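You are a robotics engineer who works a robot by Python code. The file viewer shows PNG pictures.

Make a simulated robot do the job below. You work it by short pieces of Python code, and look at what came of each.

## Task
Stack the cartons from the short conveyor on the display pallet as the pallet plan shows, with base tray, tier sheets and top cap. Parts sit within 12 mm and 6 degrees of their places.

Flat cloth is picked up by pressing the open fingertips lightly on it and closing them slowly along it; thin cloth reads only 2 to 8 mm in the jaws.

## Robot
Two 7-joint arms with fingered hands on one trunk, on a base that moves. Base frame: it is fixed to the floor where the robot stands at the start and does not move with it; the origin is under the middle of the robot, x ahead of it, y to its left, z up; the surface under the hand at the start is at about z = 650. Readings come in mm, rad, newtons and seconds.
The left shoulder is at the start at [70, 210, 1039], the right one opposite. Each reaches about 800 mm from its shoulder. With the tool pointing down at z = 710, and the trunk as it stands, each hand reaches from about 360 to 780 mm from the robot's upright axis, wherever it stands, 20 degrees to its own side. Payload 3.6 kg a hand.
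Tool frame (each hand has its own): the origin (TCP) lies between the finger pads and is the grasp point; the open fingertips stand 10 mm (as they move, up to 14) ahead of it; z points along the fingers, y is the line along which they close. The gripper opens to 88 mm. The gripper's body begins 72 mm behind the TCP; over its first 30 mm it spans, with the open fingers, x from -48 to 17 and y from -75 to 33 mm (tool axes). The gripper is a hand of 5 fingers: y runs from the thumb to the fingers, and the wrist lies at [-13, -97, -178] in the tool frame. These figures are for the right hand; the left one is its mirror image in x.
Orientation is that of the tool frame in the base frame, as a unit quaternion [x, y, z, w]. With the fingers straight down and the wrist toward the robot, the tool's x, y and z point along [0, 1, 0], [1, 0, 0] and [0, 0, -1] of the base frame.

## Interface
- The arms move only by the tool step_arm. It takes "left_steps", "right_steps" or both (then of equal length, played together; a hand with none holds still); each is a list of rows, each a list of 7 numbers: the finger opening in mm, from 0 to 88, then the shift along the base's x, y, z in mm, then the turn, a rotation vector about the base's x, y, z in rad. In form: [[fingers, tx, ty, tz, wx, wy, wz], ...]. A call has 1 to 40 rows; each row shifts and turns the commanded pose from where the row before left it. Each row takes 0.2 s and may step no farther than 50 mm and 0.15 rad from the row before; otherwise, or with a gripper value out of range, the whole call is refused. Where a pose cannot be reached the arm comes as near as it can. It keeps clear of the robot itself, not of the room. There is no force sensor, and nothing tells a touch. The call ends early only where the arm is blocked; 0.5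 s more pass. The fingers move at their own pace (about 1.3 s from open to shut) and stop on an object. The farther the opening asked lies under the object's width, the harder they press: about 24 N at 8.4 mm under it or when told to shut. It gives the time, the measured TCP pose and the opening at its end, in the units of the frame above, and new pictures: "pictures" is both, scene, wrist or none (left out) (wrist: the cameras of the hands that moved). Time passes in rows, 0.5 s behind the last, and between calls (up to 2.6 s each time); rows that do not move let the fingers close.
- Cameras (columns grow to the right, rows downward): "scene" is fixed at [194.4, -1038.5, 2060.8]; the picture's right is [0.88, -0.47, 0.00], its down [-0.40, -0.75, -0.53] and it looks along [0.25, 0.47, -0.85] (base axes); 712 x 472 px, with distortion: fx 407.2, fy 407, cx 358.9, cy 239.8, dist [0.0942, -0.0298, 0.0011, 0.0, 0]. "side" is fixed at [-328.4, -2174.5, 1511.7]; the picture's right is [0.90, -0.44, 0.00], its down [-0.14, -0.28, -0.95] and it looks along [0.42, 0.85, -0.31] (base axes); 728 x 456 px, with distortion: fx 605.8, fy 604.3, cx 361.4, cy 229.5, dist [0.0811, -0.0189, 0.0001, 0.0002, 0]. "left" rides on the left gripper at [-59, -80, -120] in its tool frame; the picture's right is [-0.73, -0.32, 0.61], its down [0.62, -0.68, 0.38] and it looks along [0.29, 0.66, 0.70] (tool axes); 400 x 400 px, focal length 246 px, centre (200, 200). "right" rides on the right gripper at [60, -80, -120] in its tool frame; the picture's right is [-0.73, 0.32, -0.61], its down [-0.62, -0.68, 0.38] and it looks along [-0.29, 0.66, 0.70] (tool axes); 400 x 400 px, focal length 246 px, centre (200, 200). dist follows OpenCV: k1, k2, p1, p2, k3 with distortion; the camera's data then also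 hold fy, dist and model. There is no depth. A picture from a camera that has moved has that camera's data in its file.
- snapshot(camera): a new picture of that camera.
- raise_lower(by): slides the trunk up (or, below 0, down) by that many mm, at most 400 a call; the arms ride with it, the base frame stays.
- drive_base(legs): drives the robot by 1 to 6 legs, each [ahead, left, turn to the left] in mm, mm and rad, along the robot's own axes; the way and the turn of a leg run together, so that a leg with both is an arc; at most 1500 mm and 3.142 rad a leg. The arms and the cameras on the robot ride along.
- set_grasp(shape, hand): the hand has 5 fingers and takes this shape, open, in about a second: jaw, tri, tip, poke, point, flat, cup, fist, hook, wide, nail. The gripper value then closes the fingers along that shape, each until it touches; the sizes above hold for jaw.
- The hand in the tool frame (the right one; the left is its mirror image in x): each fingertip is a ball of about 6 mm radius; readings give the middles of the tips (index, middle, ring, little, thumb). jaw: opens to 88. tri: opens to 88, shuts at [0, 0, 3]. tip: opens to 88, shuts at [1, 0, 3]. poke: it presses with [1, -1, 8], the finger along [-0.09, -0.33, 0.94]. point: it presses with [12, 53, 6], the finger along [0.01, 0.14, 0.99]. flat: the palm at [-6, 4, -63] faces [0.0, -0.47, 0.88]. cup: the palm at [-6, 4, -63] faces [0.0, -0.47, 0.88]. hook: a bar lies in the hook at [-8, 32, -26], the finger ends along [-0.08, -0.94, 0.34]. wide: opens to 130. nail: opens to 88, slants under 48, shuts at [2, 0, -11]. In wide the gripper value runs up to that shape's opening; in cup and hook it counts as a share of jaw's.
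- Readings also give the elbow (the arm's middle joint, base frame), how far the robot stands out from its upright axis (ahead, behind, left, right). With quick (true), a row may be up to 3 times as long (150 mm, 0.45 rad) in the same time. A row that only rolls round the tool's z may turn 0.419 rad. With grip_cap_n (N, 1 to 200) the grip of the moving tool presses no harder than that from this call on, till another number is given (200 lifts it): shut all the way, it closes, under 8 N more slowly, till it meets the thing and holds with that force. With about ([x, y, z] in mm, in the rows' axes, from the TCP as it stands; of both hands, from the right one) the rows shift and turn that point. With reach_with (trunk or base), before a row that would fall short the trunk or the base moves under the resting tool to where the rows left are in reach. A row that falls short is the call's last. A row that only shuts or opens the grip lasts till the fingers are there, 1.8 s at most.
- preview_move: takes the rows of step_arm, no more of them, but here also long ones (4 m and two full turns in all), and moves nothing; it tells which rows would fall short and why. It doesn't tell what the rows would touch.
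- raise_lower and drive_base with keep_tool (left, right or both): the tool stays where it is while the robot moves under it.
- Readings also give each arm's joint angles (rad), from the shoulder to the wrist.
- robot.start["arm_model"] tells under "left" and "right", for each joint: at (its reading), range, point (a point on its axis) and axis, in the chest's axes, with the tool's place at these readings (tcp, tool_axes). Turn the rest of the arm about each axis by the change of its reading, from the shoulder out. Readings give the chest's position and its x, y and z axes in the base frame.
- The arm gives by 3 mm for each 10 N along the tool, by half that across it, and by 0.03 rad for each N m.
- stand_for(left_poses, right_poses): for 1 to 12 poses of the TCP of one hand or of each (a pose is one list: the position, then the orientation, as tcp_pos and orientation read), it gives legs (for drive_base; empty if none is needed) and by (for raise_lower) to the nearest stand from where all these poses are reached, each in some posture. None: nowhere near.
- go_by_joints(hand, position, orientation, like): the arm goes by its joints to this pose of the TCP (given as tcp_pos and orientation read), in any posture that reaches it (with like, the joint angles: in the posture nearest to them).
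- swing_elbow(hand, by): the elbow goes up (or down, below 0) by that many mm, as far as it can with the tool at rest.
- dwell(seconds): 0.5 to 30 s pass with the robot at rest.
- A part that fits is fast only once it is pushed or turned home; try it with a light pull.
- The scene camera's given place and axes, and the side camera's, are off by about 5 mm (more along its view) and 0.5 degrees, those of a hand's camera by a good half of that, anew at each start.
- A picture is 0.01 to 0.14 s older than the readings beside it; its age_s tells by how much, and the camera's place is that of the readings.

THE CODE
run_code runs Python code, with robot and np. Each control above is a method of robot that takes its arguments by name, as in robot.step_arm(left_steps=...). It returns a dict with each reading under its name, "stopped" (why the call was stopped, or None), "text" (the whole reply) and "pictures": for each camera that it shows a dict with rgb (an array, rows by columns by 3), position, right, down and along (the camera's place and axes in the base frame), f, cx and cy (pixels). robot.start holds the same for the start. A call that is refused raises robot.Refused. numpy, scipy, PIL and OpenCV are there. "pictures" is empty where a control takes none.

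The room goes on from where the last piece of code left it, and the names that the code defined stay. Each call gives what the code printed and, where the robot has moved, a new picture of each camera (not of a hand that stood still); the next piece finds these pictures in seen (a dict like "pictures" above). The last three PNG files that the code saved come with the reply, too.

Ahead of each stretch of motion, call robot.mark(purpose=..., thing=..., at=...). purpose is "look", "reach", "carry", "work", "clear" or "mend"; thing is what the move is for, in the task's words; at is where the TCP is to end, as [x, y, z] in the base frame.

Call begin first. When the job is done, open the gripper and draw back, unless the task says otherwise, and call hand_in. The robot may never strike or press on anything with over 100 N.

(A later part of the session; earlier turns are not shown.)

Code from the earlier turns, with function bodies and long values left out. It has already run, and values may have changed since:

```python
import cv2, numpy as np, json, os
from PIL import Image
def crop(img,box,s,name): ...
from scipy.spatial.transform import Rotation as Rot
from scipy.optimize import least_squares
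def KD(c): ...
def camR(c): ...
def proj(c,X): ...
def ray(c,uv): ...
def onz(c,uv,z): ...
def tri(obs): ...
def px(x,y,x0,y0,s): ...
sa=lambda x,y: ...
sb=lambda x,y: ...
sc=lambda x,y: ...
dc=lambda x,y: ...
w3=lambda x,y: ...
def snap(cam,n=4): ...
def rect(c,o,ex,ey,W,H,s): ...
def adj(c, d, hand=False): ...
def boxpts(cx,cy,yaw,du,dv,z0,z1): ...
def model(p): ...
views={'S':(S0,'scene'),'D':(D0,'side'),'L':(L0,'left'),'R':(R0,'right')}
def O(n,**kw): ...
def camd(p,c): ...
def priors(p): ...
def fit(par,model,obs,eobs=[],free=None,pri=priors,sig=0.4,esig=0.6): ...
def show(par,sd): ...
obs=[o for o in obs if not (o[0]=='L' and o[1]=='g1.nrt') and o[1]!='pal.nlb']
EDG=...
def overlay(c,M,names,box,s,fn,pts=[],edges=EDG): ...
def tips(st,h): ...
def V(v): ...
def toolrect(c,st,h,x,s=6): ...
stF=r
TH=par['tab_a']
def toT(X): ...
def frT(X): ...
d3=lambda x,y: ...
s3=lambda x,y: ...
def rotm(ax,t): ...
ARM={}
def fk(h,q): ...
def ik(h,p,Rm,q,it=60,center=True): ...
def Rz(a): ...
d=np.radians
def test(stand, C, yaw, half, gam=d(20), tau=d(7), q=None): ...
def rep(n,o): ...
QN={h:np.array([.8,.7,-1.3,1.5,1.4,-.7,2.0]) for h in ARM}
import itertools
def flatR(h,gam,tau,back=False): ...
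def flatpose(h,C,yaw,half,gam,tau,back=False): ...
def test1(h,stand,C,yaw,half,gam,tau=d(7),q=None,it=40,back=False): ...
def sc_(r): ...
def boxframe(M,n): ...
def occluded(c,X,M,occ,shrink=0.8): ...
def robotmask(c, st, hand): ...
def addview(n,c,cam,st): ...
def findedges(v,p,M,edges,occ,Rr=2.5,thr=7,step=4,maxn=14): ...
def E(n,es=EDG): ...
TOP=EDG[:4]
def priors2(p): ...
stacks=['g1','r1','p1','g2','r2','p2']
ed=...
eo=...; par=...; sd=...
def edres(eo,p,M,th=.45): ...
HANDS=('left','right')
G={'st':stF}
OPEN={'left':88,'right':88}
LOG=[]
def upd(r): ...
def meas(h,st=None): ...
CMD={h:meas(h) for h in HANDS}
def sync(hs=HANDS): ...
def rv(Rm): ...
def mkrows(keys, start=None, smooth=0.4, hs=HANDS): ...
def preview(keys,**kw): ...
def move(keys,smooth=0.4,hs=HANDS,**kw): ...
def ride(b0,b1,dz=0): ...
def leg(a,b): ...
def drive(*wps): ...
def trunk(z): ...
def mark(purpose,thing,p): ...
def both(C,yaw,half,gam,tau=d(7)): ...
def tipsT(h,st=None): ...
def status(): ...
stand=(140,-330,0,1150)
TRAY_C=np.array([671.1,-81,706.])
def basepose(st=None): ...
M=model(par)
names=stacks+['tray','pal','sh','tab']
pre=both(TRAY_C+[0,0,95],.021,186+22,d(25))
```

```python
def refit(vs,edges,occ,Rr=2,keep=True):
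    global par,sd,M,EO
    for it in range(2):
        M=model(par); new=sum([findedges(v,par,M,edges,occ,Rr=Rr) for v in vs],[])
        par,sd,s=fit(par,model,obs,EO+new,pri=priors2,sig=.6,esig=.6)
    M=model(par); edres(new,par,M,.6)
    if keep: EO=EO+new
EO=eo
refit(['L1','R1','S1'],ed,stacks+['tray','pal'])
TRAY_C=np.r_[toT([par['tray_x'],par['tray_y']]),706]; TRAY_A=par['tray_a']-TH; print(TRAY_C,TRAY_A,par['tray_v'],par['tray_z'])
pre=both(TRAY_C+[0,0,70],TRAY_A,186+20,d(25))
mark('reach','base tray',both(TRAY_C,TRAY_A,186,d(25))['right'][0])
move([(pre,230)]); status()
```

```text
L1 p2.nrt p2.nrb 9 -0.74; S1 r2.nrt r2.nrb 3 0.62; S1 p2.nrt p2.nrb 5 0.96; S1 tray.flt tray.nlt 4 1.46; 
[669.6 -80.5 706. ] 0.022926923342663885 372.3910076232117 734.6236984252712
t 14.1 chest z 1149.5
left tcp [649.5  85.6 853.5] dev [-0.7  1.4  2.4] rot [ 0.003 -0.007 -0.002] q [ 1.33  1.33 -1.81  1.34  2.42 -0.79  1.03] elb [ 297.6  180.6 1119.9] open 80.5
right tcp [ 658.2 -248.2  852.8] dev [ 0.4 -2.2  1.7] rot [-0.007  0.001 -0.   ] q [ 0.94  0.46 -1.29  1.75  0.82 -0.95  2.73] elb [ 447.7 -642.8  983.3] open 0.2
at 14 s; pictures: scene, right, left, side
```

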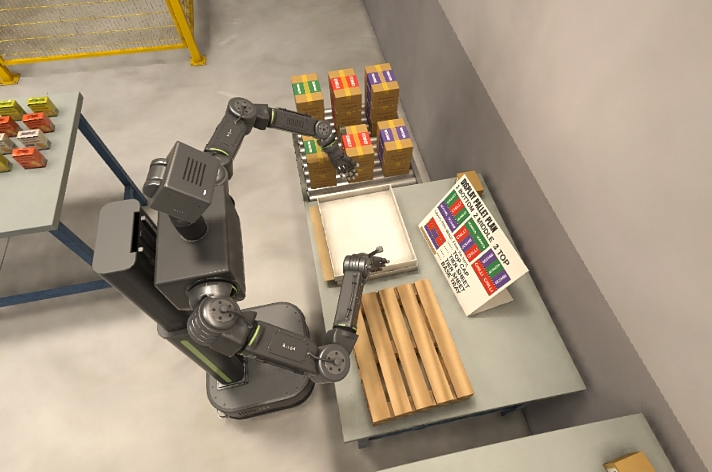

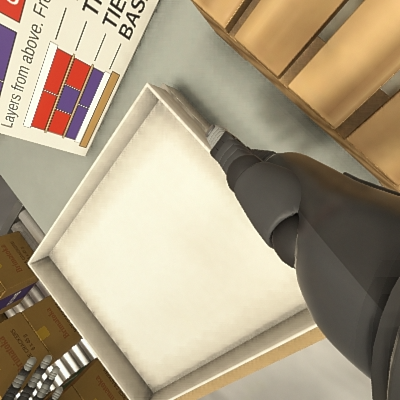

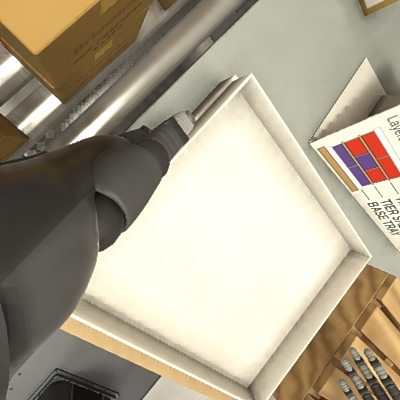

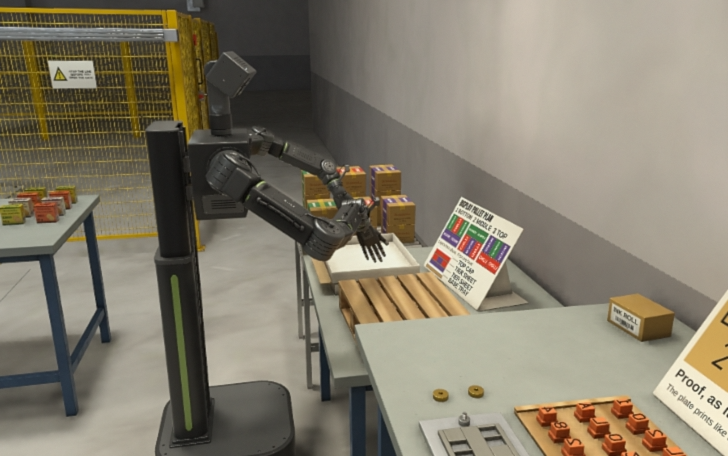

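```python
addview('L2',snap('left',2),'left',G['st']); addview('R2',snap('right',2),'right',G['st'])
par['tray_t']=3.; par['tray_f']=3.
model0=model
def model(p):
    M=model0(p); t=p['tray_t']
    for k,v in boxpts(p['tray_x'],p['tray_y'],p['tray_a'],p['tray_u']-2*t,p['tray_v']-2*t,p['tray_z']-p['tray_h']+p['tray_f'],p['tray_z']).items(): M['tin.'+k]=v
    return M
M=model(par)
tp=[(x,6) for h in HANDS for x in tips(G['st'],h)]
overlay(V('L2'),M,['tray','tin','pal','sh','p1','r1'],(0,0,400,400),3,'a.png',tp); overlay(V('R2'),M,['tray','tin','pal','sh','p1','r1'],(0,0,400,400),3,'b.png',tp)
a=np.array(Image.fromarray(views['L2'][0]['rgb']).crop((180,60,280,140)).resize((700,560),Image.BICUBIC)); b=np.array(Image.fromarray(views['R2'][0]['rgb']).crop((120,70,220,150)).resize((700,560),Image.BICUBIC))
Image.fromarray(np.hstack([a,b])).save('c.png')
```

```text
at 14 s; pictures: a.png, b.png, c.png
```

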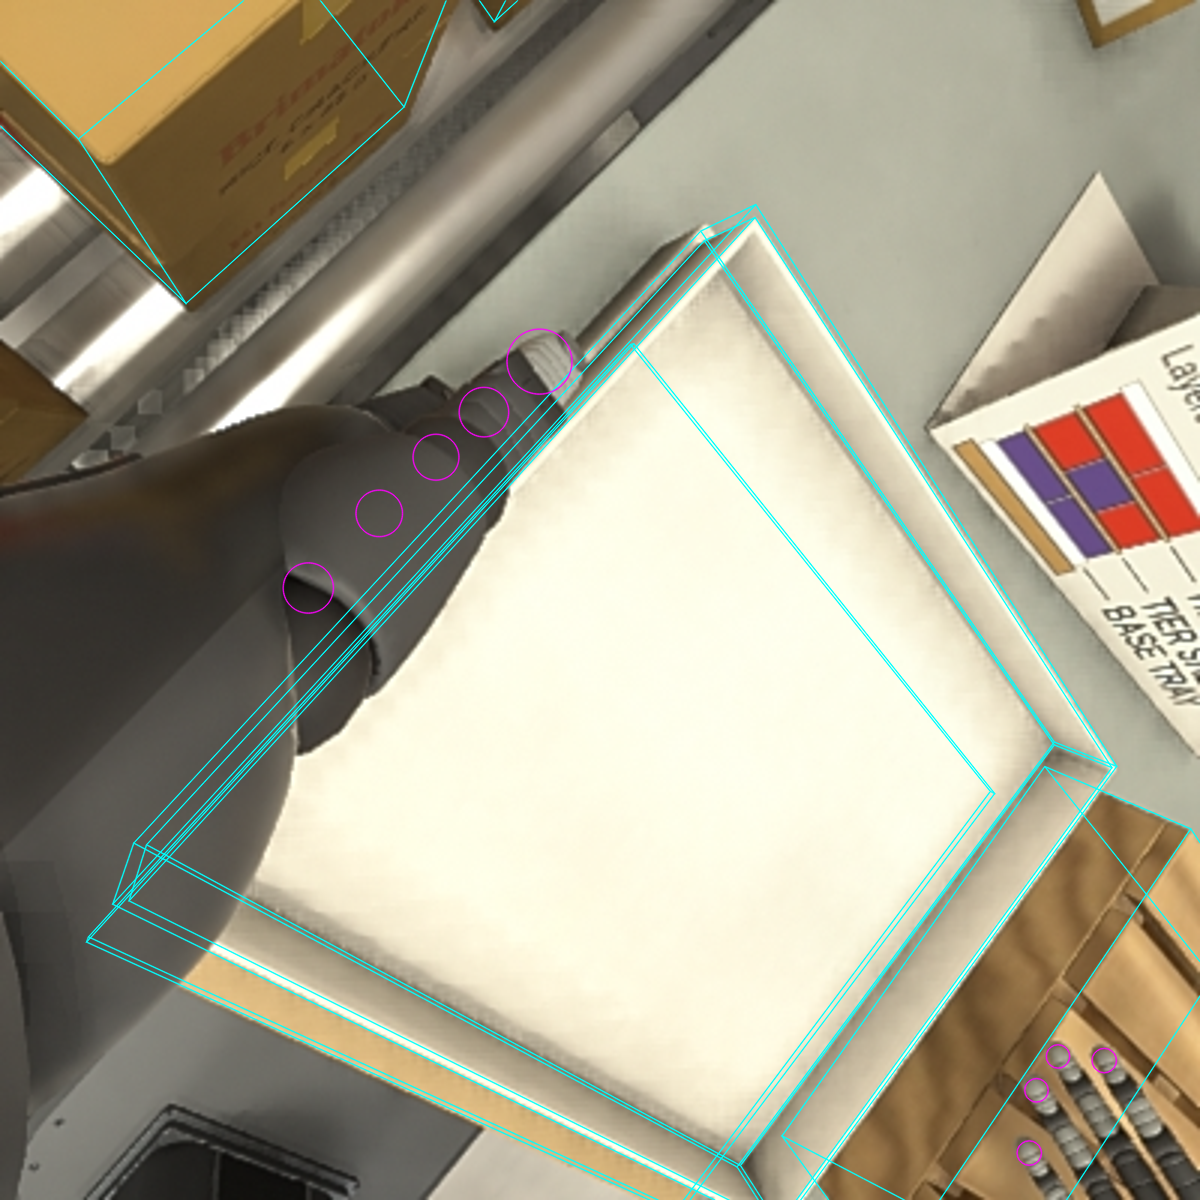

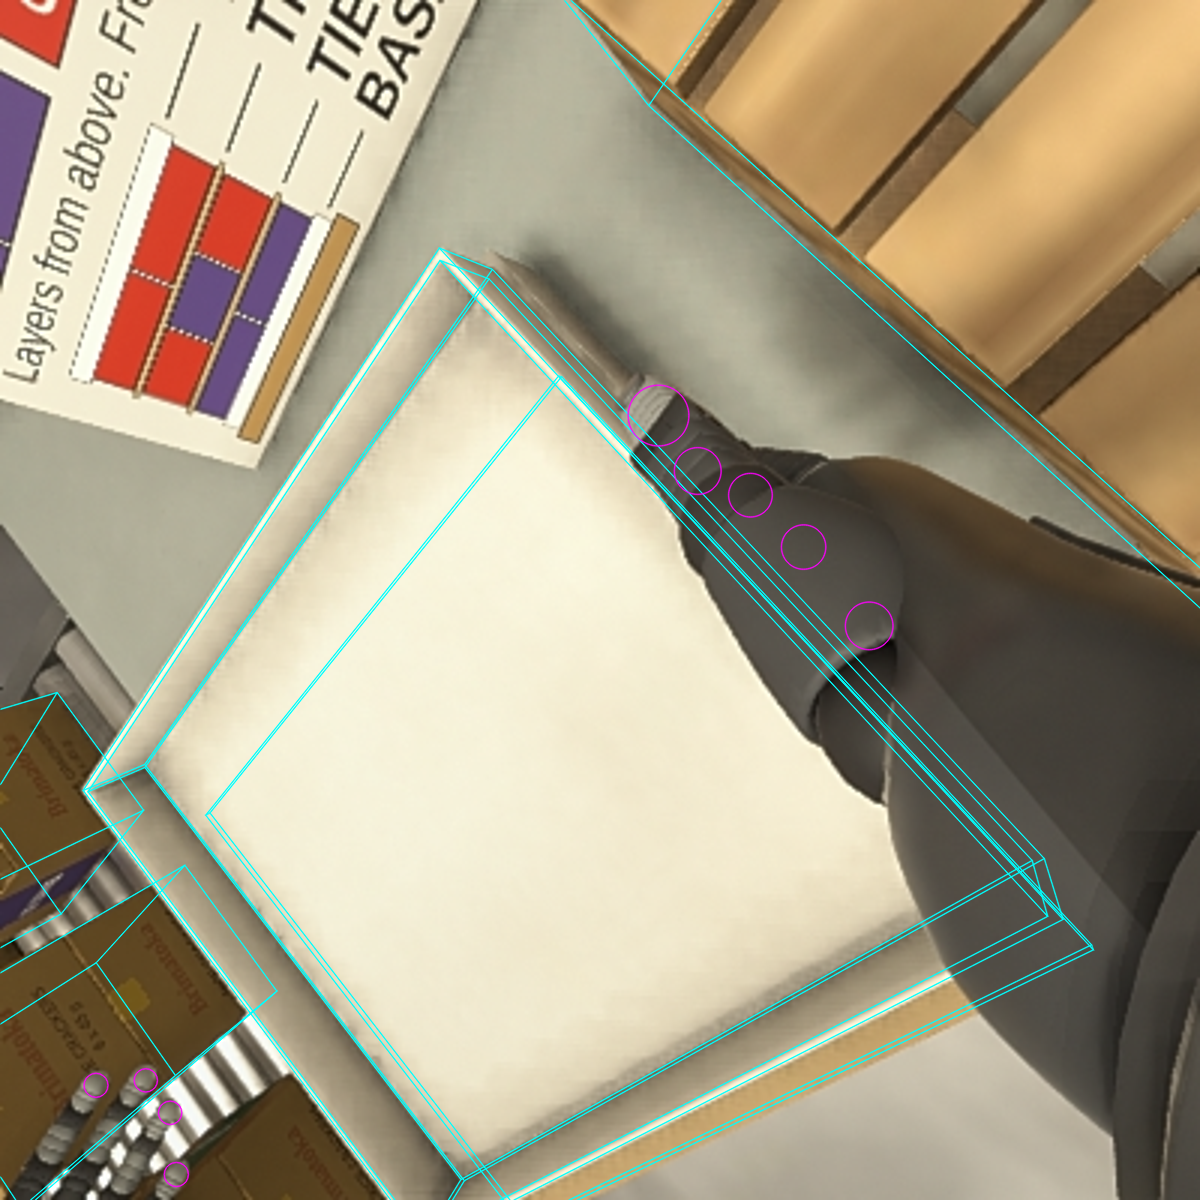

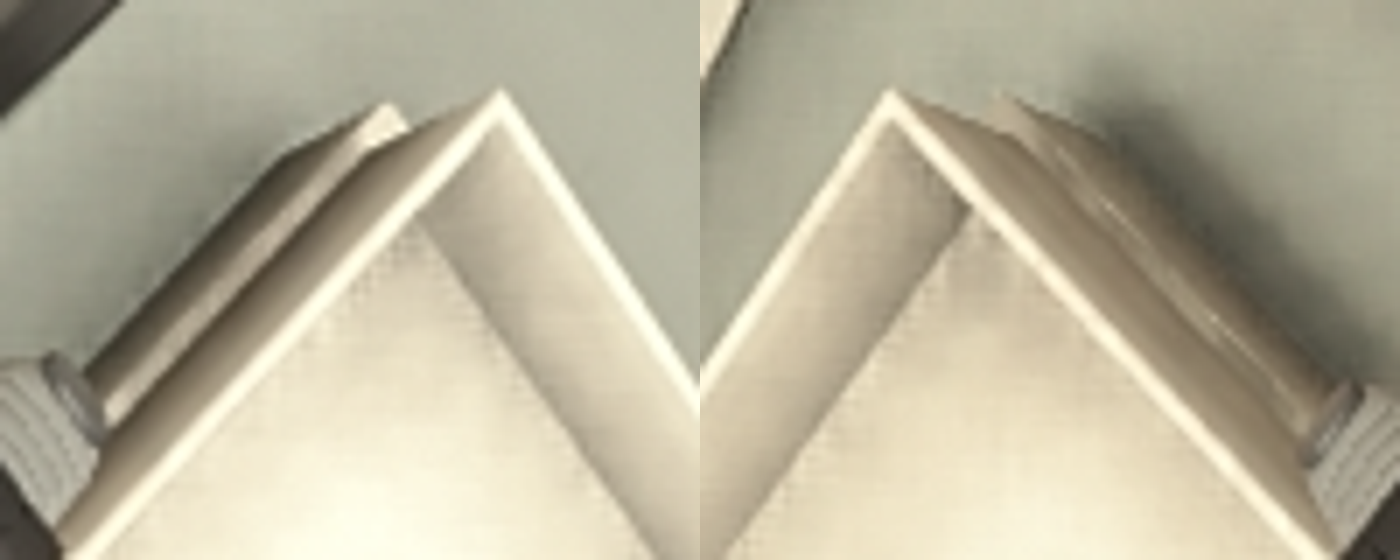

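```python
O('tray.flt',L2=px(502,88,180,60,7),R2=w3(82,790)); O('tin.flt',L2=px(501,117,180,60,7)); O('tray.frt',R2=px(190,88,120,70,7),L2=w3(1116,768)); O('tin.frt',R2=px(190,116,120,70,7))
O('tin.frb',L2=w3(1052,742)); O('tin.nrb',L2=w3(738,1163)); O('tin.flb',R2=w3(148,762)); O('tin.nlb',R2=w3(465,1176))
O('pbl',L2=w3(930,428),R2=w3(257,467),L1=w3(695,760)); O('pbr',R1=w3(321,364),L1=w3(1071,403))
O('r1.nrt',L2=w3(106,165)); O('r1.nrb',L2=w3(192,310))
pr0=priors2
def priors2(p): return pr0(p)+[(p['tray_f']-p['tray_t'])/.5]
par,sd,s=fit(par,model,obs,EO,pri=priors2,sig=.6,esig=.6)
refit(['L2','R2'],ed+E('tray',EDG[4:8]),stacks+['tray','pal'])
show(par,sd)
for n in ['tray','pal','sh']+stacks: print(n,toT([par[n+'_x'],par[n+'_y']]),round(par[n+'_a']-TH,3))
overlay(V('L2'),M,['tray','tin','pal','p1','r1'],(0,0,400,400),3,'a.png',tp); overlay(V('R2'),M,['tray','tin','pal','p1','r1'],(0,0,400,400),3,'b.png',tp)
```

```text
L2 g1.frt g1.frb 5 0.61; L2 r1.nrt r1.nrb 6 1.01; R2 p1.nrb p1.frb 7 0.61; R2 p1.nlt p1.nlb 2 -0.79; R2 pbl pbr 4 0.63; 
W 113.4(0.2); Ln 173.3(0.3); H 83.9(0.2); zc 652.1(0.4); zt 649.8(0.6); tray_x 619.5(0.3); tray_y -263.4(0.2); tray_a -0.2572(0.00097); tray_u 310.9(0.3); tray_v 371.7(0.3); tray_z 737.0(0.3); tray_h 40.5(0.8); pal_x 515.1(0.4); pal_y -728.2(0.3); pal_a -0.2237(0.0013); pal_u 318.1(0.4); pal_v 398.0(0.4); pal_z 744.8(0.4); sh_x 576.4(0.5); sh_y -253.3(1.6); sh_a -0.2575(0.0023); sh_z 697.9(0.5); sh_v 347.1(3.2); tab_x 731.0(0.5); tab_y -542.1(0.4); tab_a -0.2772(0.00089); tab_u 798.1(0.9); tab_v 938.2(0.7); g1_x 612.1(0.3); g1_y 135.4(0.2); g1_a -0.285(0.0021); r1_x 771.1(0.3); r1_y 90.6(0.2); r1_a -0.2887(0.0021); p1_x 930.0(0.4); p1_y 45.2(0.3); p1_a -0.2853(0.0024); g2_x 683.6(0.4); g2_y 385.5(0.5); g2_a -0.2731(0.0026); r2_x 842.5(0.6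); r2_y 339.9(0.6); r2_a -0.2933(0.0048); p2_x 1001.9(0.6); p2_y 295.1(0.6); p2_a -0.2813(0.0041); ptl_0 990.6(1.4); ptl_1 -333.4(0.6); ptl_2 917.4(0.7); ptr_0 936.3(0.8); ptr_1 -749.7(0.5); ptr_2 917.8(0.7); pbl_0 845.4(0.6); pbl_1 -314.2(0.4); pbl_2 656.5(0.9); pbr_0 787.8(0.7); pbr_1 -729.8(0.5); pbr_2 657.4(0.9); scene0 -2.125(1.8); scene1 -5.0(1.8); scene2 3.6(1.1); scene3 -0.006307(0.0011); scene4 -0.005981(0.0011); scene5 -0.006206(0.00066); side0 1.802(1.8); side1 -1.773(2); side2 7.2(2.3); side3 0.002405(0.00082); side4 -0.005042(0.00074); side5 0.006211(0.0011); left0 -0.01004(0.33); left1 3.4(0.4); left2 5.7(0.3); left3 -0.007257(0.00059); left4 0.006948(0.00062); left5 0.001449(0.00041); right0 0.758(0.44); right1 -2.343(0.49); right2 0.6915(0.39); right3 -0.001347(0.00078); right4 0.002189(0.00085); right5 0.0008637(0.00057); tray_t 2.893(0.35); tray_f 2.766(0.61)
tray [668.2 -82.1] 0.023
pal [ 696.2 -557.7] 0.056
sh [623.9 -84.3] 0.022
g1 [550.9 299.2] -0.005
r1 [716.1 300. ] -0.009
p1 [881.3 300.3] -0.006
g2 [550.6 559.3] 0.007
r2 [715.9 559.3] -0.013
p2 [881.4 560.3] -0.001
at 14 s; pictures: a.png, b.png
```

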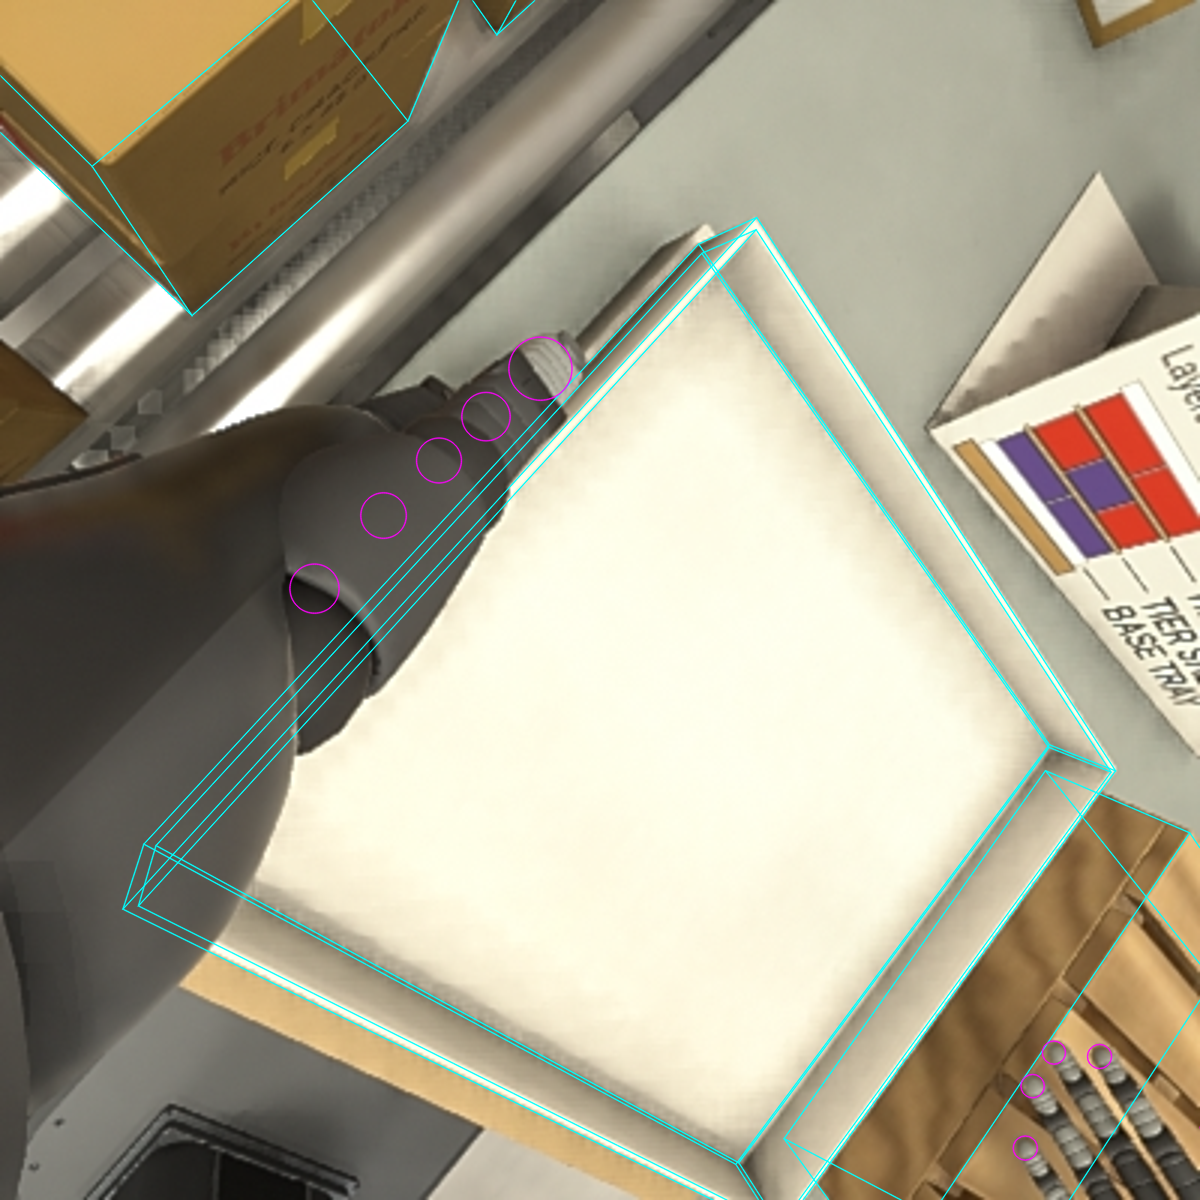

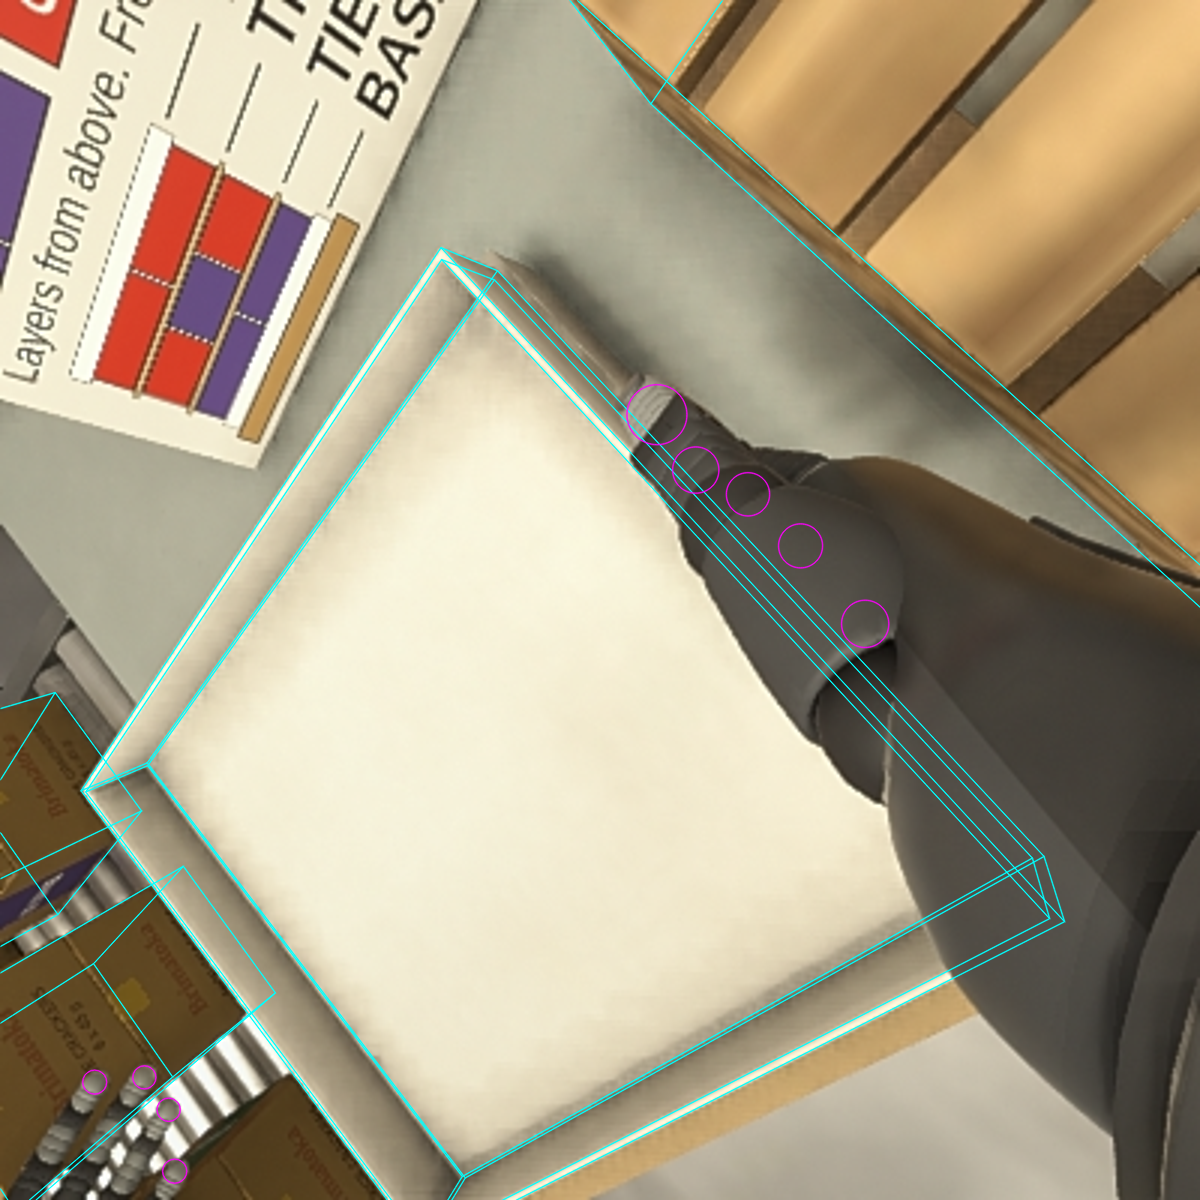

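```python
sync()
TRAY_C=np.r_[toT([par['tray_x'],par['tray_y']]),709]; TRAY_A=par['tray_a']-TH; TH2=par['tray_v']/2
g=d(25)
mark('reach','base tray',both(TRAY_C,TRAY_A,TH2,g)['right'][0])
move([(both(TRAY_C+[0,0,8],TRAY_A,TH2+12,g),120),(both(TRAY_C,TRAY_A,TH2+5,g),50),(both(TRAY_C,TRAY_A,TH2-6,g),25)]); status()
def tipsrel(C,yaw):
    for h in HANDS: print(h,((tipsT(h)-C)@Rz(yaw)).round(1).tolist(),'in tool',G['st'][h+'_fingertips'])
tipsrel(TRAY_C,TRAY_A)
```

```text
t 16.3 chest z 1148.9
left tcp [649.3  58.  785.3] dev [-0.1  1.5  1.2] rot [0.006 0.004 0.007] q [ 1.16  1.22 -1.79  1.28  2.51 -0.65  0.93] elb [ 324.8  165.9 1090.8] open 0.3
right tcp [ 654.1 -220.3  781.3] dev [-1.6  1.  -2.8] rot [-0.012 -0.002 -0.005] q [ 0.84  0.35 -1.35  1.56  0.7  -0.84  2.72] elb [ 435.1 -606.8  955.2] open 0.2
left [[19.1, 190.2, 18.3], [5.3, 190.6, 1.3], [-14.0, 191.4, 1.5], [-40.0, 190.2, 13.1], [24.4, 195.9, 63.1]] in tool [[-10.2, 80.8, -20.3], [9.4, 90.4, -18.0], [26.8, 83.4, -22.7], [45.6, 63.6, -30.7], [-34.0, 46.8, -38.9]]
right [[17.8, -187.6, 14.7], [4.5, -188.2, -1.3], [-15.3, -187.8, -2.1], [-41.7, -188.8, 9.4], [22.9, -195.0, 58.8]] in tool [[10.0, 80.7, -20.0], [-8.8, 89.5, -18.1], [-27.1, 82.7, -21.4], [-46.1, 63.5, -31.5], [33.6, 48.1, -40.1]]
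at 16 s; pictures: scene, right, left, side
```

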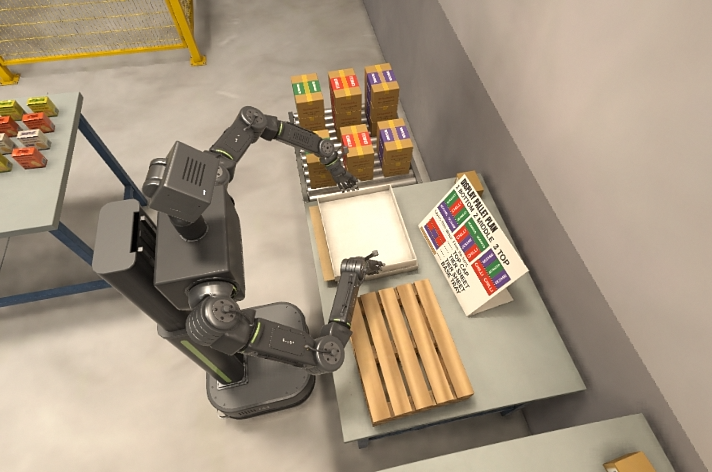

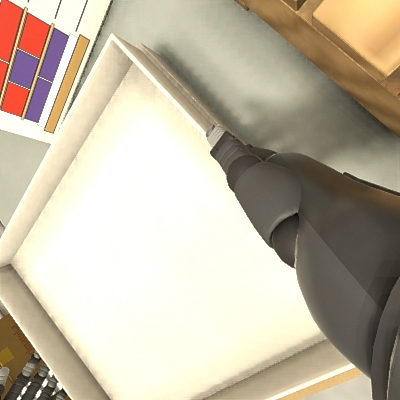

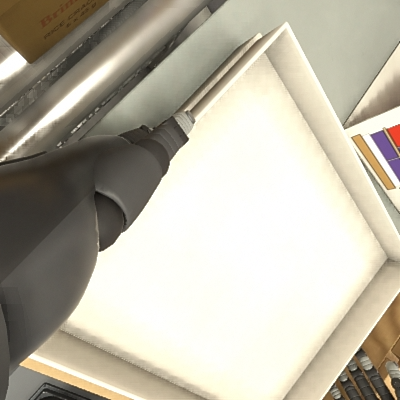

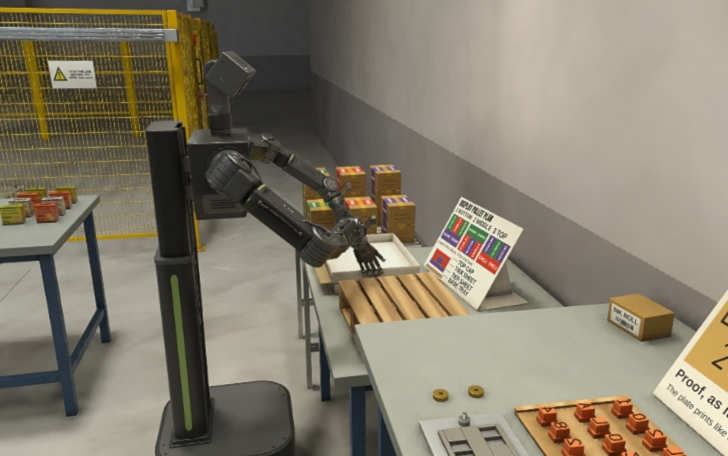

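```python
PAL=np.r_[toT([par['pal_x'],par['pal_y']]),par['pal_z']]; PAL_A=par['pal_a']-TH
hf=TH2-9; zg=709-697
PC=PAL+[0,0,zg]
mark('carry','base tray',both(PC,PAL_A,hf,g)['right'][0])
keys=[(both(TRAY_C,TRAY_A,hf,g),25),(both(TRAY_C+[0,0,20],TRAY_A,hf,g),70),(both(TRAY_C+[0,-15,80],TRAY_A,hf,g),140),(both((TRAY_C+PC)/2+[0,0,62],(TRAY_A+PAL_A)/2,hf,g),190),(both(PC+[0,25,30],PAL_A,hf,g),190),(both(PC+[0,0,18],PAL_A,hf,g),90)]
preview(keys)
move(keys); status(); tipsrel(PC,PAL_A)
```

```text
rows 20 every row is in reach
left fingertips at the last pose, as now bent (base frame): [[574.0, -552.0, 792.0], [561.0, -549.0, 775.0], [542.0, -545.0, 775.0], [516.0, -538.0, 787.0], [581.0, -548.0, 837.0]]
right fingertips at the last pose, as now bent (base frame): [[493.0, -909.0, 791.0], [480.0, -906.0, 775.0], [461.0, -901.0, 774.0], [435.0, -897.0, 785.0], [496.0, -918.0, 835.0]]
t 21.1 chest z 1147.5
left tcp [ 671.9 -420.5  850.1] dev [-1.1  2.3  0.2] rot [0.025 0.011 0.007] q [ 0.97  0.34 -1.33  1.66  0.75 -1.    2.85] elb [456.2 -35.8 985.9] open 0.3
right tcp [ 686.3 -696.4  848.1] dev [-2.  -2.1 -1.8] rot [-0.018 -0.    -0.006] q [ 0.79  1.17 -0.99  1.24  2.01 -1.    1.2 ] elb [ 324.1 -801.7 1060.1] open 80.5
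left [[17.8, 189.2, 36.1], [4.4, 188.9, 19.9], [-17.1, 188.8, 19.6], [-41.3, 189.3, 31.2], [23.4, 194.0, 81.0]] in tool [[-10.2, 80.8, -20.3], [8.7, 89.5, -17.3], [28.4, 82.0, -21.4], [45.6, 63.6, -30.7], [-34.0, 46.8, -38.9]]
right [[16.0, -188.7, 33.4], [4.3, -186.8, 17.2], [-16.9, -186.9, 16.7], [-41.7, -186.3, 29.0], [22.4, -195.1, 78.1]] in tool [[8.8, 81.0, -20.7], [-8.8, 89.6, -15.9], [-28.2, 82.2, -20.2], [-45.5, 62.4, -28.8], [33.6, 48.1, -40.1]]
at 21 s; pictures: scene, right, left, side
```

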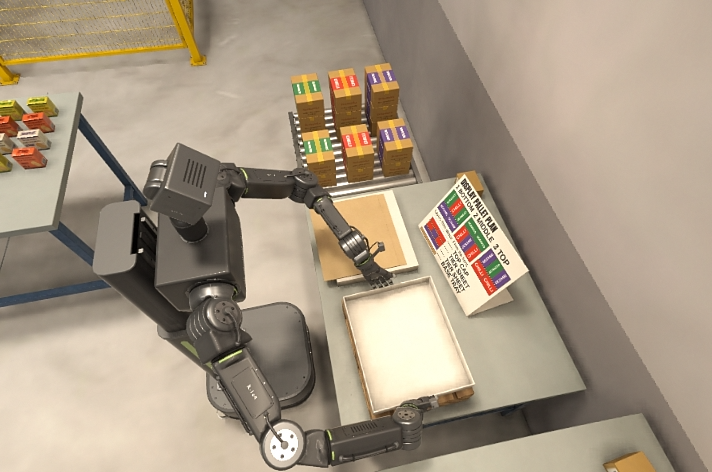

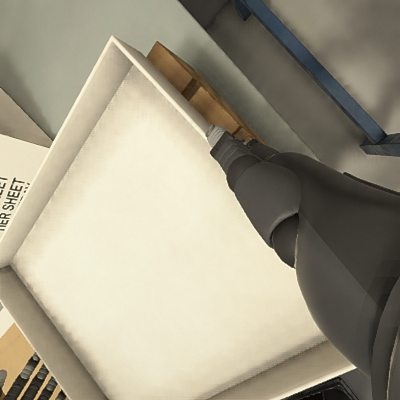

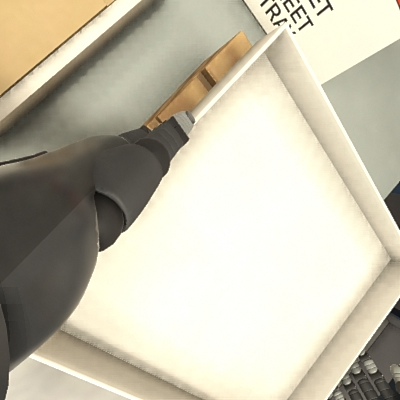

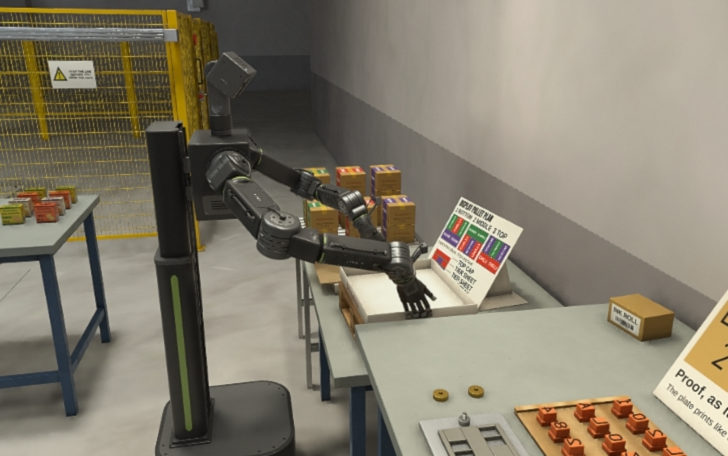

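```python
OBJ={}
def setobj(n,uvz,yaw,dims,tilt=(0,0)): OBJ[n]=dict(x=np.r_[uvz,yaw,tilt].astype(float),dims=np.array(dims,float))   # uvz: middle of the underside, table frame
def objpts(o):
    x=o['x']; Rm=Rot.from_rotvec([x[4],x[5],0]).as_matrix()@Rz(x[3]); b=boxpts(0,0,0,o['dims'][0],o['dims'][1],0,o['dims'][2]); Q=Rz(TH)
    return {k:Q@(x[:3]+Rm@v) for k,v in b.items()}
def world():
    return {n+'.'+k:v for n,o in OBJ.items() for k,v in objpts(o).items()}
CW,CL,CH=113.4,173.3,83.9
for n in stacks:
    for i in range(int(n[1])+1): setobj('%s_%d'%(n,i+1),np.r_[toT([par[n+'_x'],par[n+'_y']]),par['zc']+i*CH],par[n+'_a']-TH,(CW,CL,CH))
setobj('pal',[PAL[0],PAL[1],650],PAL_A,(par['pal_u'],par['pal_v'],par['pal_z']-650))
setobj('tray',PAL+[0,0,18],PAL_A,(par['tray_u'],par['tray_v'],40))
NV=[0]
def look(cams=('left','right','scene','side'),n=1):
    NV[0]+=1; out=[]
    for k in list(views):
        if k.startswith('v_') and int(k.split('_')[1])<NV[0]-12: views.pop(k)
    for c in cams:
        nm='v_%d_%s'%(NV[0],c); addview(nm,snap(c,n if c in ARM else max(n,2)),c,G['st']); out.append(nm)
    return out
def track(names,vs,edges=None,dof=(0,1,2,3),Rs=(5,2.5,1.8),prior=(6,6,4,.05,.04,.04),occ=None,fitdims=(),verbose=True,thr=7):
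    x0={n:OBJ[n]['x'].copy() for n in names}; d0={n:OBJ[n]['dims'].copy() for n in names}; dof=list(dof); fitdims=list(fitdims); k=len(dof)+len(fitdims)
    cams={v:V(v) for v in vs}; CR={v:camR(c) for v,c in cams.items()}
    def setx(z):
        for i,n in enumerate(names):
            OBJ[n]['x'][dof]=z[i*k:i*k+len(dof)]; OBJ[n]['dims'][fitdims]=z[i*k+len(dof):(i+1)*k]
    for Rr in Rs:
        Mw=world(); es=sum([E(n,(edges or {}).get(n,EDG)) for n in names],[])
        eo=sum([findedges(v,par,Mw,es,occ or list(OBJ),Rr=Rr if views[v][1] in ARM else min(Rr,2.2),thr=thr) for v in vs],[])
        def res(z,parts=False):
            setx(z); Mw={n+'.'+kk:v for n in names for kk,v in objpts(OBJ[n]).items()}; r=[]
            for v,a,b,nv in eo:
                c=cams[v]; n=np.cross(CR[v]@(Mw[a]-c['position']),CR[v]@(Mw[b]-c['position'])); n/=np.linalg.norm(n[:2])
                sg=np.hypot(.5,.7*c['f']/np.linalg.norm(Mw[a]-c['position']))
                r.append(nv@n*c['f']/sg*min(1,(5/len(nv))**.5))
            if parts: return r
            for n in names: r.append(((OBJ[n]['x']-x0[n])/prior)[dof]); r.append(((OBJ[n]['dims']-d0[n])/8)[fitdims])
            return np.concatenate(r)
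        s=least_squares(res,np.concatenate([np.r_[OBJ[n]['x'][dof],OBJ[n]['dims'][fitdims]] for n in names]),loss='cauchy',x_scale='jac'); setx(s.x)
    sdv=np.sqrt(np.diag(np.linalg.pinv(s.jac.T@s.jac)))
    if verbose:
        for i,n in enumerate(names):
            x=OBJ[n]['x']; print(n,x[:3],'yaw %.3f tilt %.3f %.3f'%tuple(x[3:]),'moved',(x-x0[n])[:3],'sd',np.array2string(sdv[i*k:(i+1)*k],precision=2),'edges',{v.split('_')[-1]:sum(1 for e in eo if e[0]==v and e[1].startswith(n+'.')) for v in vs},OBJ[n]['dims'] if fitdims else '')
    return eo
def vis_overlay(v,names,box=None,s=2):
    c=V(v); Mw=world(); H,W=c['rgb'].shape[:2]
    if box is None:
        if views[v][1] in ARM: box=(0,0,400,400)
        else:
            uv=proj(c,[Mw[n+'.'+k] for n in names for k in('nrb','nlt','flt','frb','frt','nlb')]); m=(uv.min(0)+uv.max(0))/2; hw=int(max((uv.max(0)-uv.min(0)).max()/2+15,50))
            box=(int(m[0]-hw),int(m[1]-hw),int(m[0]+hw),int(m[1]+hw)); s=s*400/(2*hw)
    im=np.array(Image.fromarray(c['rgb']).crop(box).resize((round((box[2]-box[0])*s),round((box[3]-box[1])*s)),Image.BICUBIC))
    for n in names:
        for a,b in EDG:
            X=np.linspace(Mw[n+'.'+a],Mw[n+'.'+b],24); ok=~occluded(c,X,Mw,list(OBJ))&((X-c['position'])@c['along']>20)
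            uv=((proj(c,X)-np.array(box[:2])+.5)*s*16).clip(-1e6,1e6).astype(np.int32)
            for i in range(0,23,2):
                if ok[i] and ok[i+1]: cv2.line(im,tuple(map(int,uv[i])),tuple(map(int,uv[i+1])),(0,255,255),1,cv2.LINE_AA,4)
    return im
def sheet(vs,names,fn='a.png',s=1.75):
    ims=[vis_overlay(v,names,s=s) for v in vs]; n=round(400*s); ims=[cv2.resize(i,(n,n)) for i in ims]
    if len(ims)==4: out=np.vstack([np.hstack(ims[:2]),np.hstack(ims[2:])])
    else: out=np.hstack(ims)
    Image.fromarray(out).save(fn)
vs=look()
track(['tray'],vs,edges={'tray':TOP},dof=range(6))
print(PAL,PAL_A); sheet(vs,['tray','pal'])
```

```text
tray [ 696.  -557.   762.2] yaw 0.061 tilt 0.000 -0.013 moved [-0.2  0.7 -0.6] sd [0.42 0.43 0.28 0.   0.   0.  ] edges {'left': 3, 'right': 2, 'scene': 4, 'side': 3} 
[ 696.2 -557.7  744.8] 0.05610805317479631
at 21 s; pictures: a.png
```

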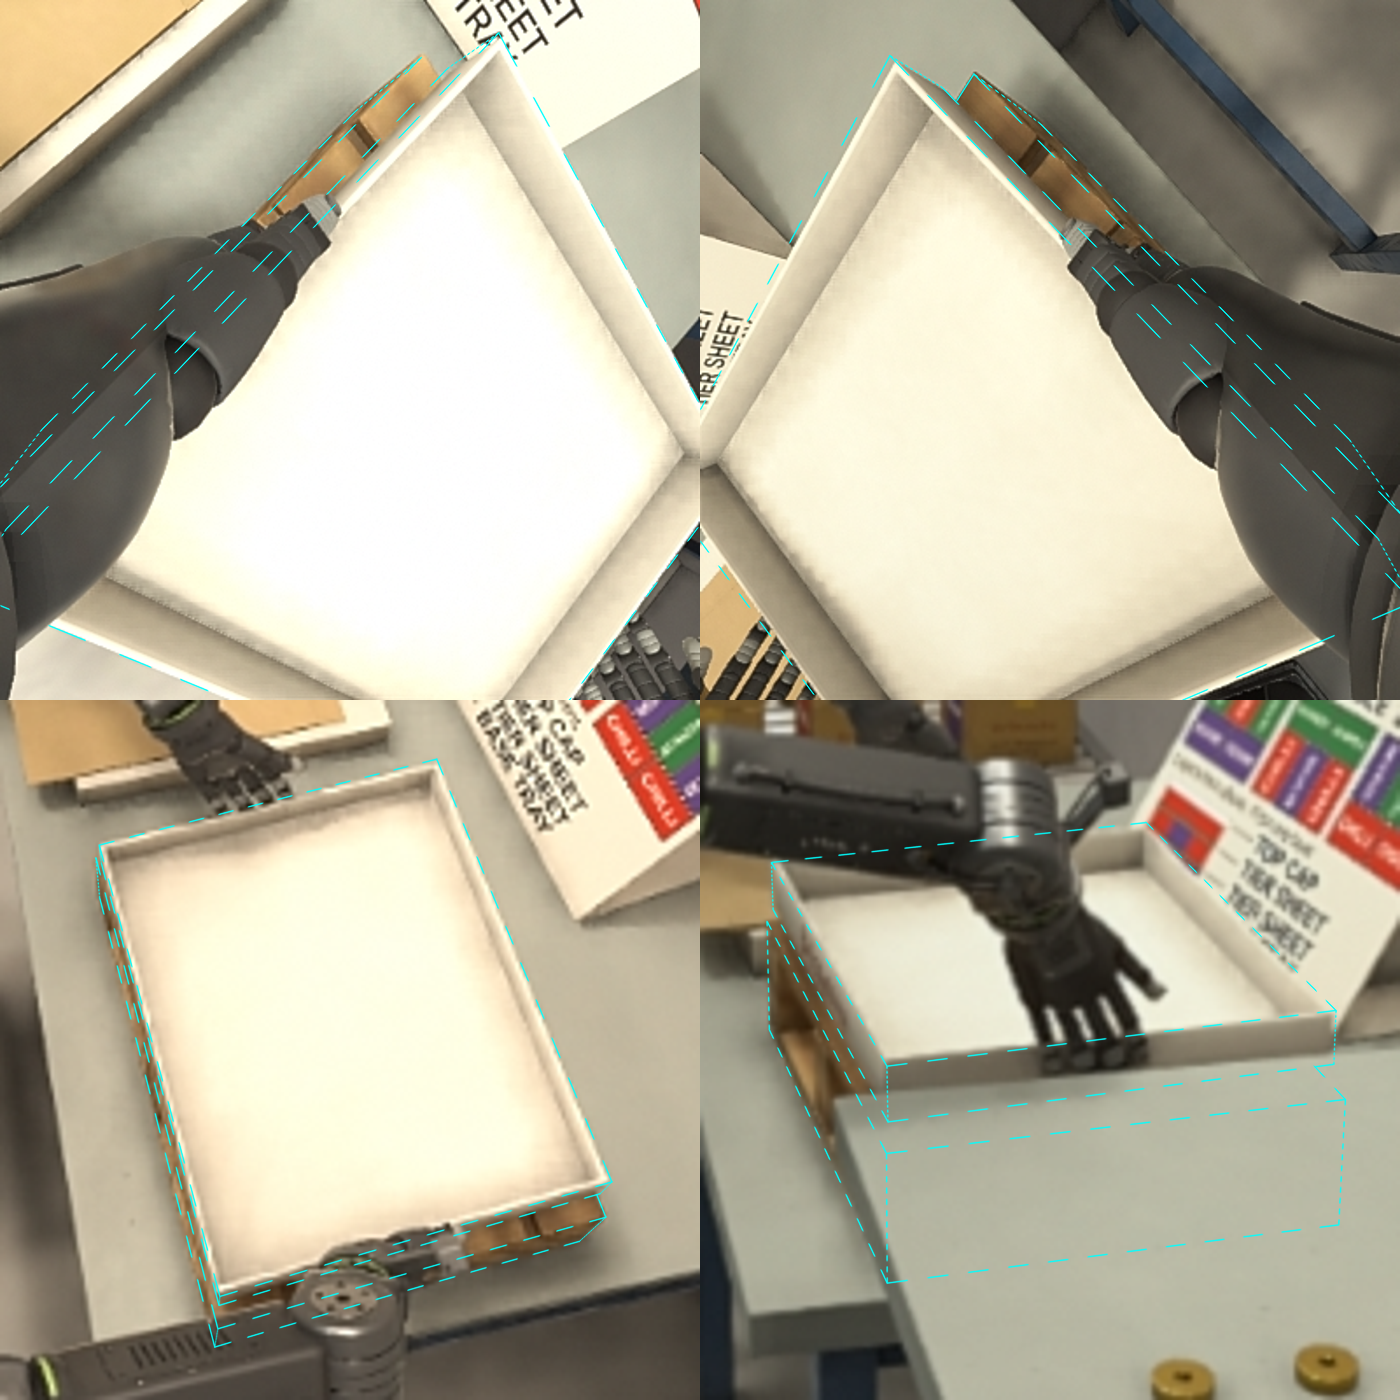

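```python
mark('carry','base tray',both(PC,PAL_A,hf,g)['right'][0])
move([(both(PC+[0.5,-0.5,-1],PAL_A-.003,hf,g),45)])
mark('clear','base tray',both(PC+[0,0,60],PAL_A,TH2+18,g)['right'][0])
move([(both(PC+[0.5,-.5,-1],PAL_A-.003,TH2+4,g),35),(both(PC+[0,0,12],PAL_A,TH2+15,g),80),(both(PC+[0,0,70],PAL_A,TH2+18,g),150)])
OBJ['tray']['x'][[2,4,5]]=PAL[2],0,0
vs=look(); track(['tray'],vs,edges={'tray':TOP},dof=(0,1,3)); sheet(vs,['tray','pal'])
LEGS=[(505,83),(505,125),(545,83),(505,-716),(545,-716),(451,190),(451,220),(452,660),(452,690)]
def baseclear(b):
    m=1e9
    for l in LEGS:
        q=np.abs((Rz(-b[2])@np.r_[l[0]-b[0],l[1]-b[1],0])[:2])-(240-105); m=min(m,np.linalg.norm(np.maximum(q,0))+min(q.max(),0)-105)
    return m
def slot(x,y): return PAL[:2]+(Rz(PAL_A)@[x,y,0])[:2]
res=[]; Cc=np.r_[slot(59.7,0),748+CH-36]
for su,sv,hd,zc in itertools.product((280,330,380),(-130,-200,-270),(-35,-50,-65),(1200,1300)):
    st_=(su,sv,d(hd),zc)
    if baseclear(st_)<30: continue
    b={h:np.array([sc_(test1(h,st_,Cc,PAL_A-np.pi/2,CL/2-12,d(gm),it=30)) for gm in (35,45,55)]) for h in HANDS}
    res.append((min(b['left'].max(),b['right'].max()),(su,sv,hd,zc),b,baseclear(st_)))
res.sort(key=lambda x:-x[0])
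for r_ in res[:16]: print(round(r_[0],2),r_[1],{k:np.array2string(v,precision=2) for k,v in r_[2].items()},round(r_[3]))
```

```text
tray [ 695.1 -560.   744.8] yaw 0.063 tilt 0.000 0.000 moved [-0.9 -3.   0. ] sd [0.23 0.5  0.  ] edges {'left': 3, 'right': 4, 'scene': 4, 'side': 4} 
0.25 (380, -200, -35, 1200) {'left': '[0.4  0.49 0.55]', 'right': '[0.21 0.25 0.12]'} 64
0.24 (330, -130, -50, 1200) {'left': '[0.34 0.44 0.5 ]', 'right': '[0.23 0.24 0.14]'} 31
0.22 (380, -200, -50, 1200) {'left': '[0.51 0.62 0.69]', 'right': '[0.21 0.22 0.14]'} 38
0.21 (380, -200, -50, 1300) {'left': '[0.52 0.59 0.59]', 'right': '[ 0.21  0.06 -0.35]'} 38
0.21 (380, -200, -35, 1300) {'left': '[0.38 0.44 0.45]', 'right': '[ 0.21  0.04 -0.38]'} 64
0.21 (330, -130, -50, 1300) {'left': '[-0.11  0.21 -0.04]', 'right': '[ 0.21  0.07 -0.26]'} 31
0.2 (330, -200, -35, 1200) {'left': '[0.28 0.36 0.41]', 'right': '[0.2  0.2  0.08]'} 92
0.2 (280, -130, -50, 1200) {'left': '[0.13 0.27 0.33]', 'right': '[0.2  0.14 0.02]'} 69
0.18 (330, -130, -35, 1200) {'left': '[-0.21  0.18  0.15]', 'right': '[0.2  0.29 0.18]'} 35
0.17 (280, -200, -35, 1200) {'left': '[-0.04  0.13  0.21]', 'right': '[0.17 0.15 0.02]'} 121
0.16 (330, -200, -50, 1200) {'left': '[0.4  0.49 0.54]', 'right': '[0.16 0.16 0.06]'} 76
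0.15 (380, -270, -35, 1200) {'left': '[0.43 0.51 0.56]', 'right': '[0.15 0.15 0.  ]'} 121
0.15 (380, -270, -50, 1200) {'left': '[0.55 0.67 0.72]', 'right': '[0.13 0.15 0.03]'} 91
0.14 (330, -200, -35, 1300) {'left': '[-0.15  0.14 -0.17]', 'right': '[ 0.15  0.   -0.56]'} 92
0.12 (380, -270, -65, 1300) {'left': '[0.75 0.66 0.64]', 'right': '[ 0.12 -0.03 -0.88]'} 79
0.12 (330, -200, -50, 1300) {'left': '[0.39 0.44 0.43]', 'right': '[ 0.12 -0.01 -0.76]'} 76
at 26 s; pictures: scene, right, left, side, a.png
```

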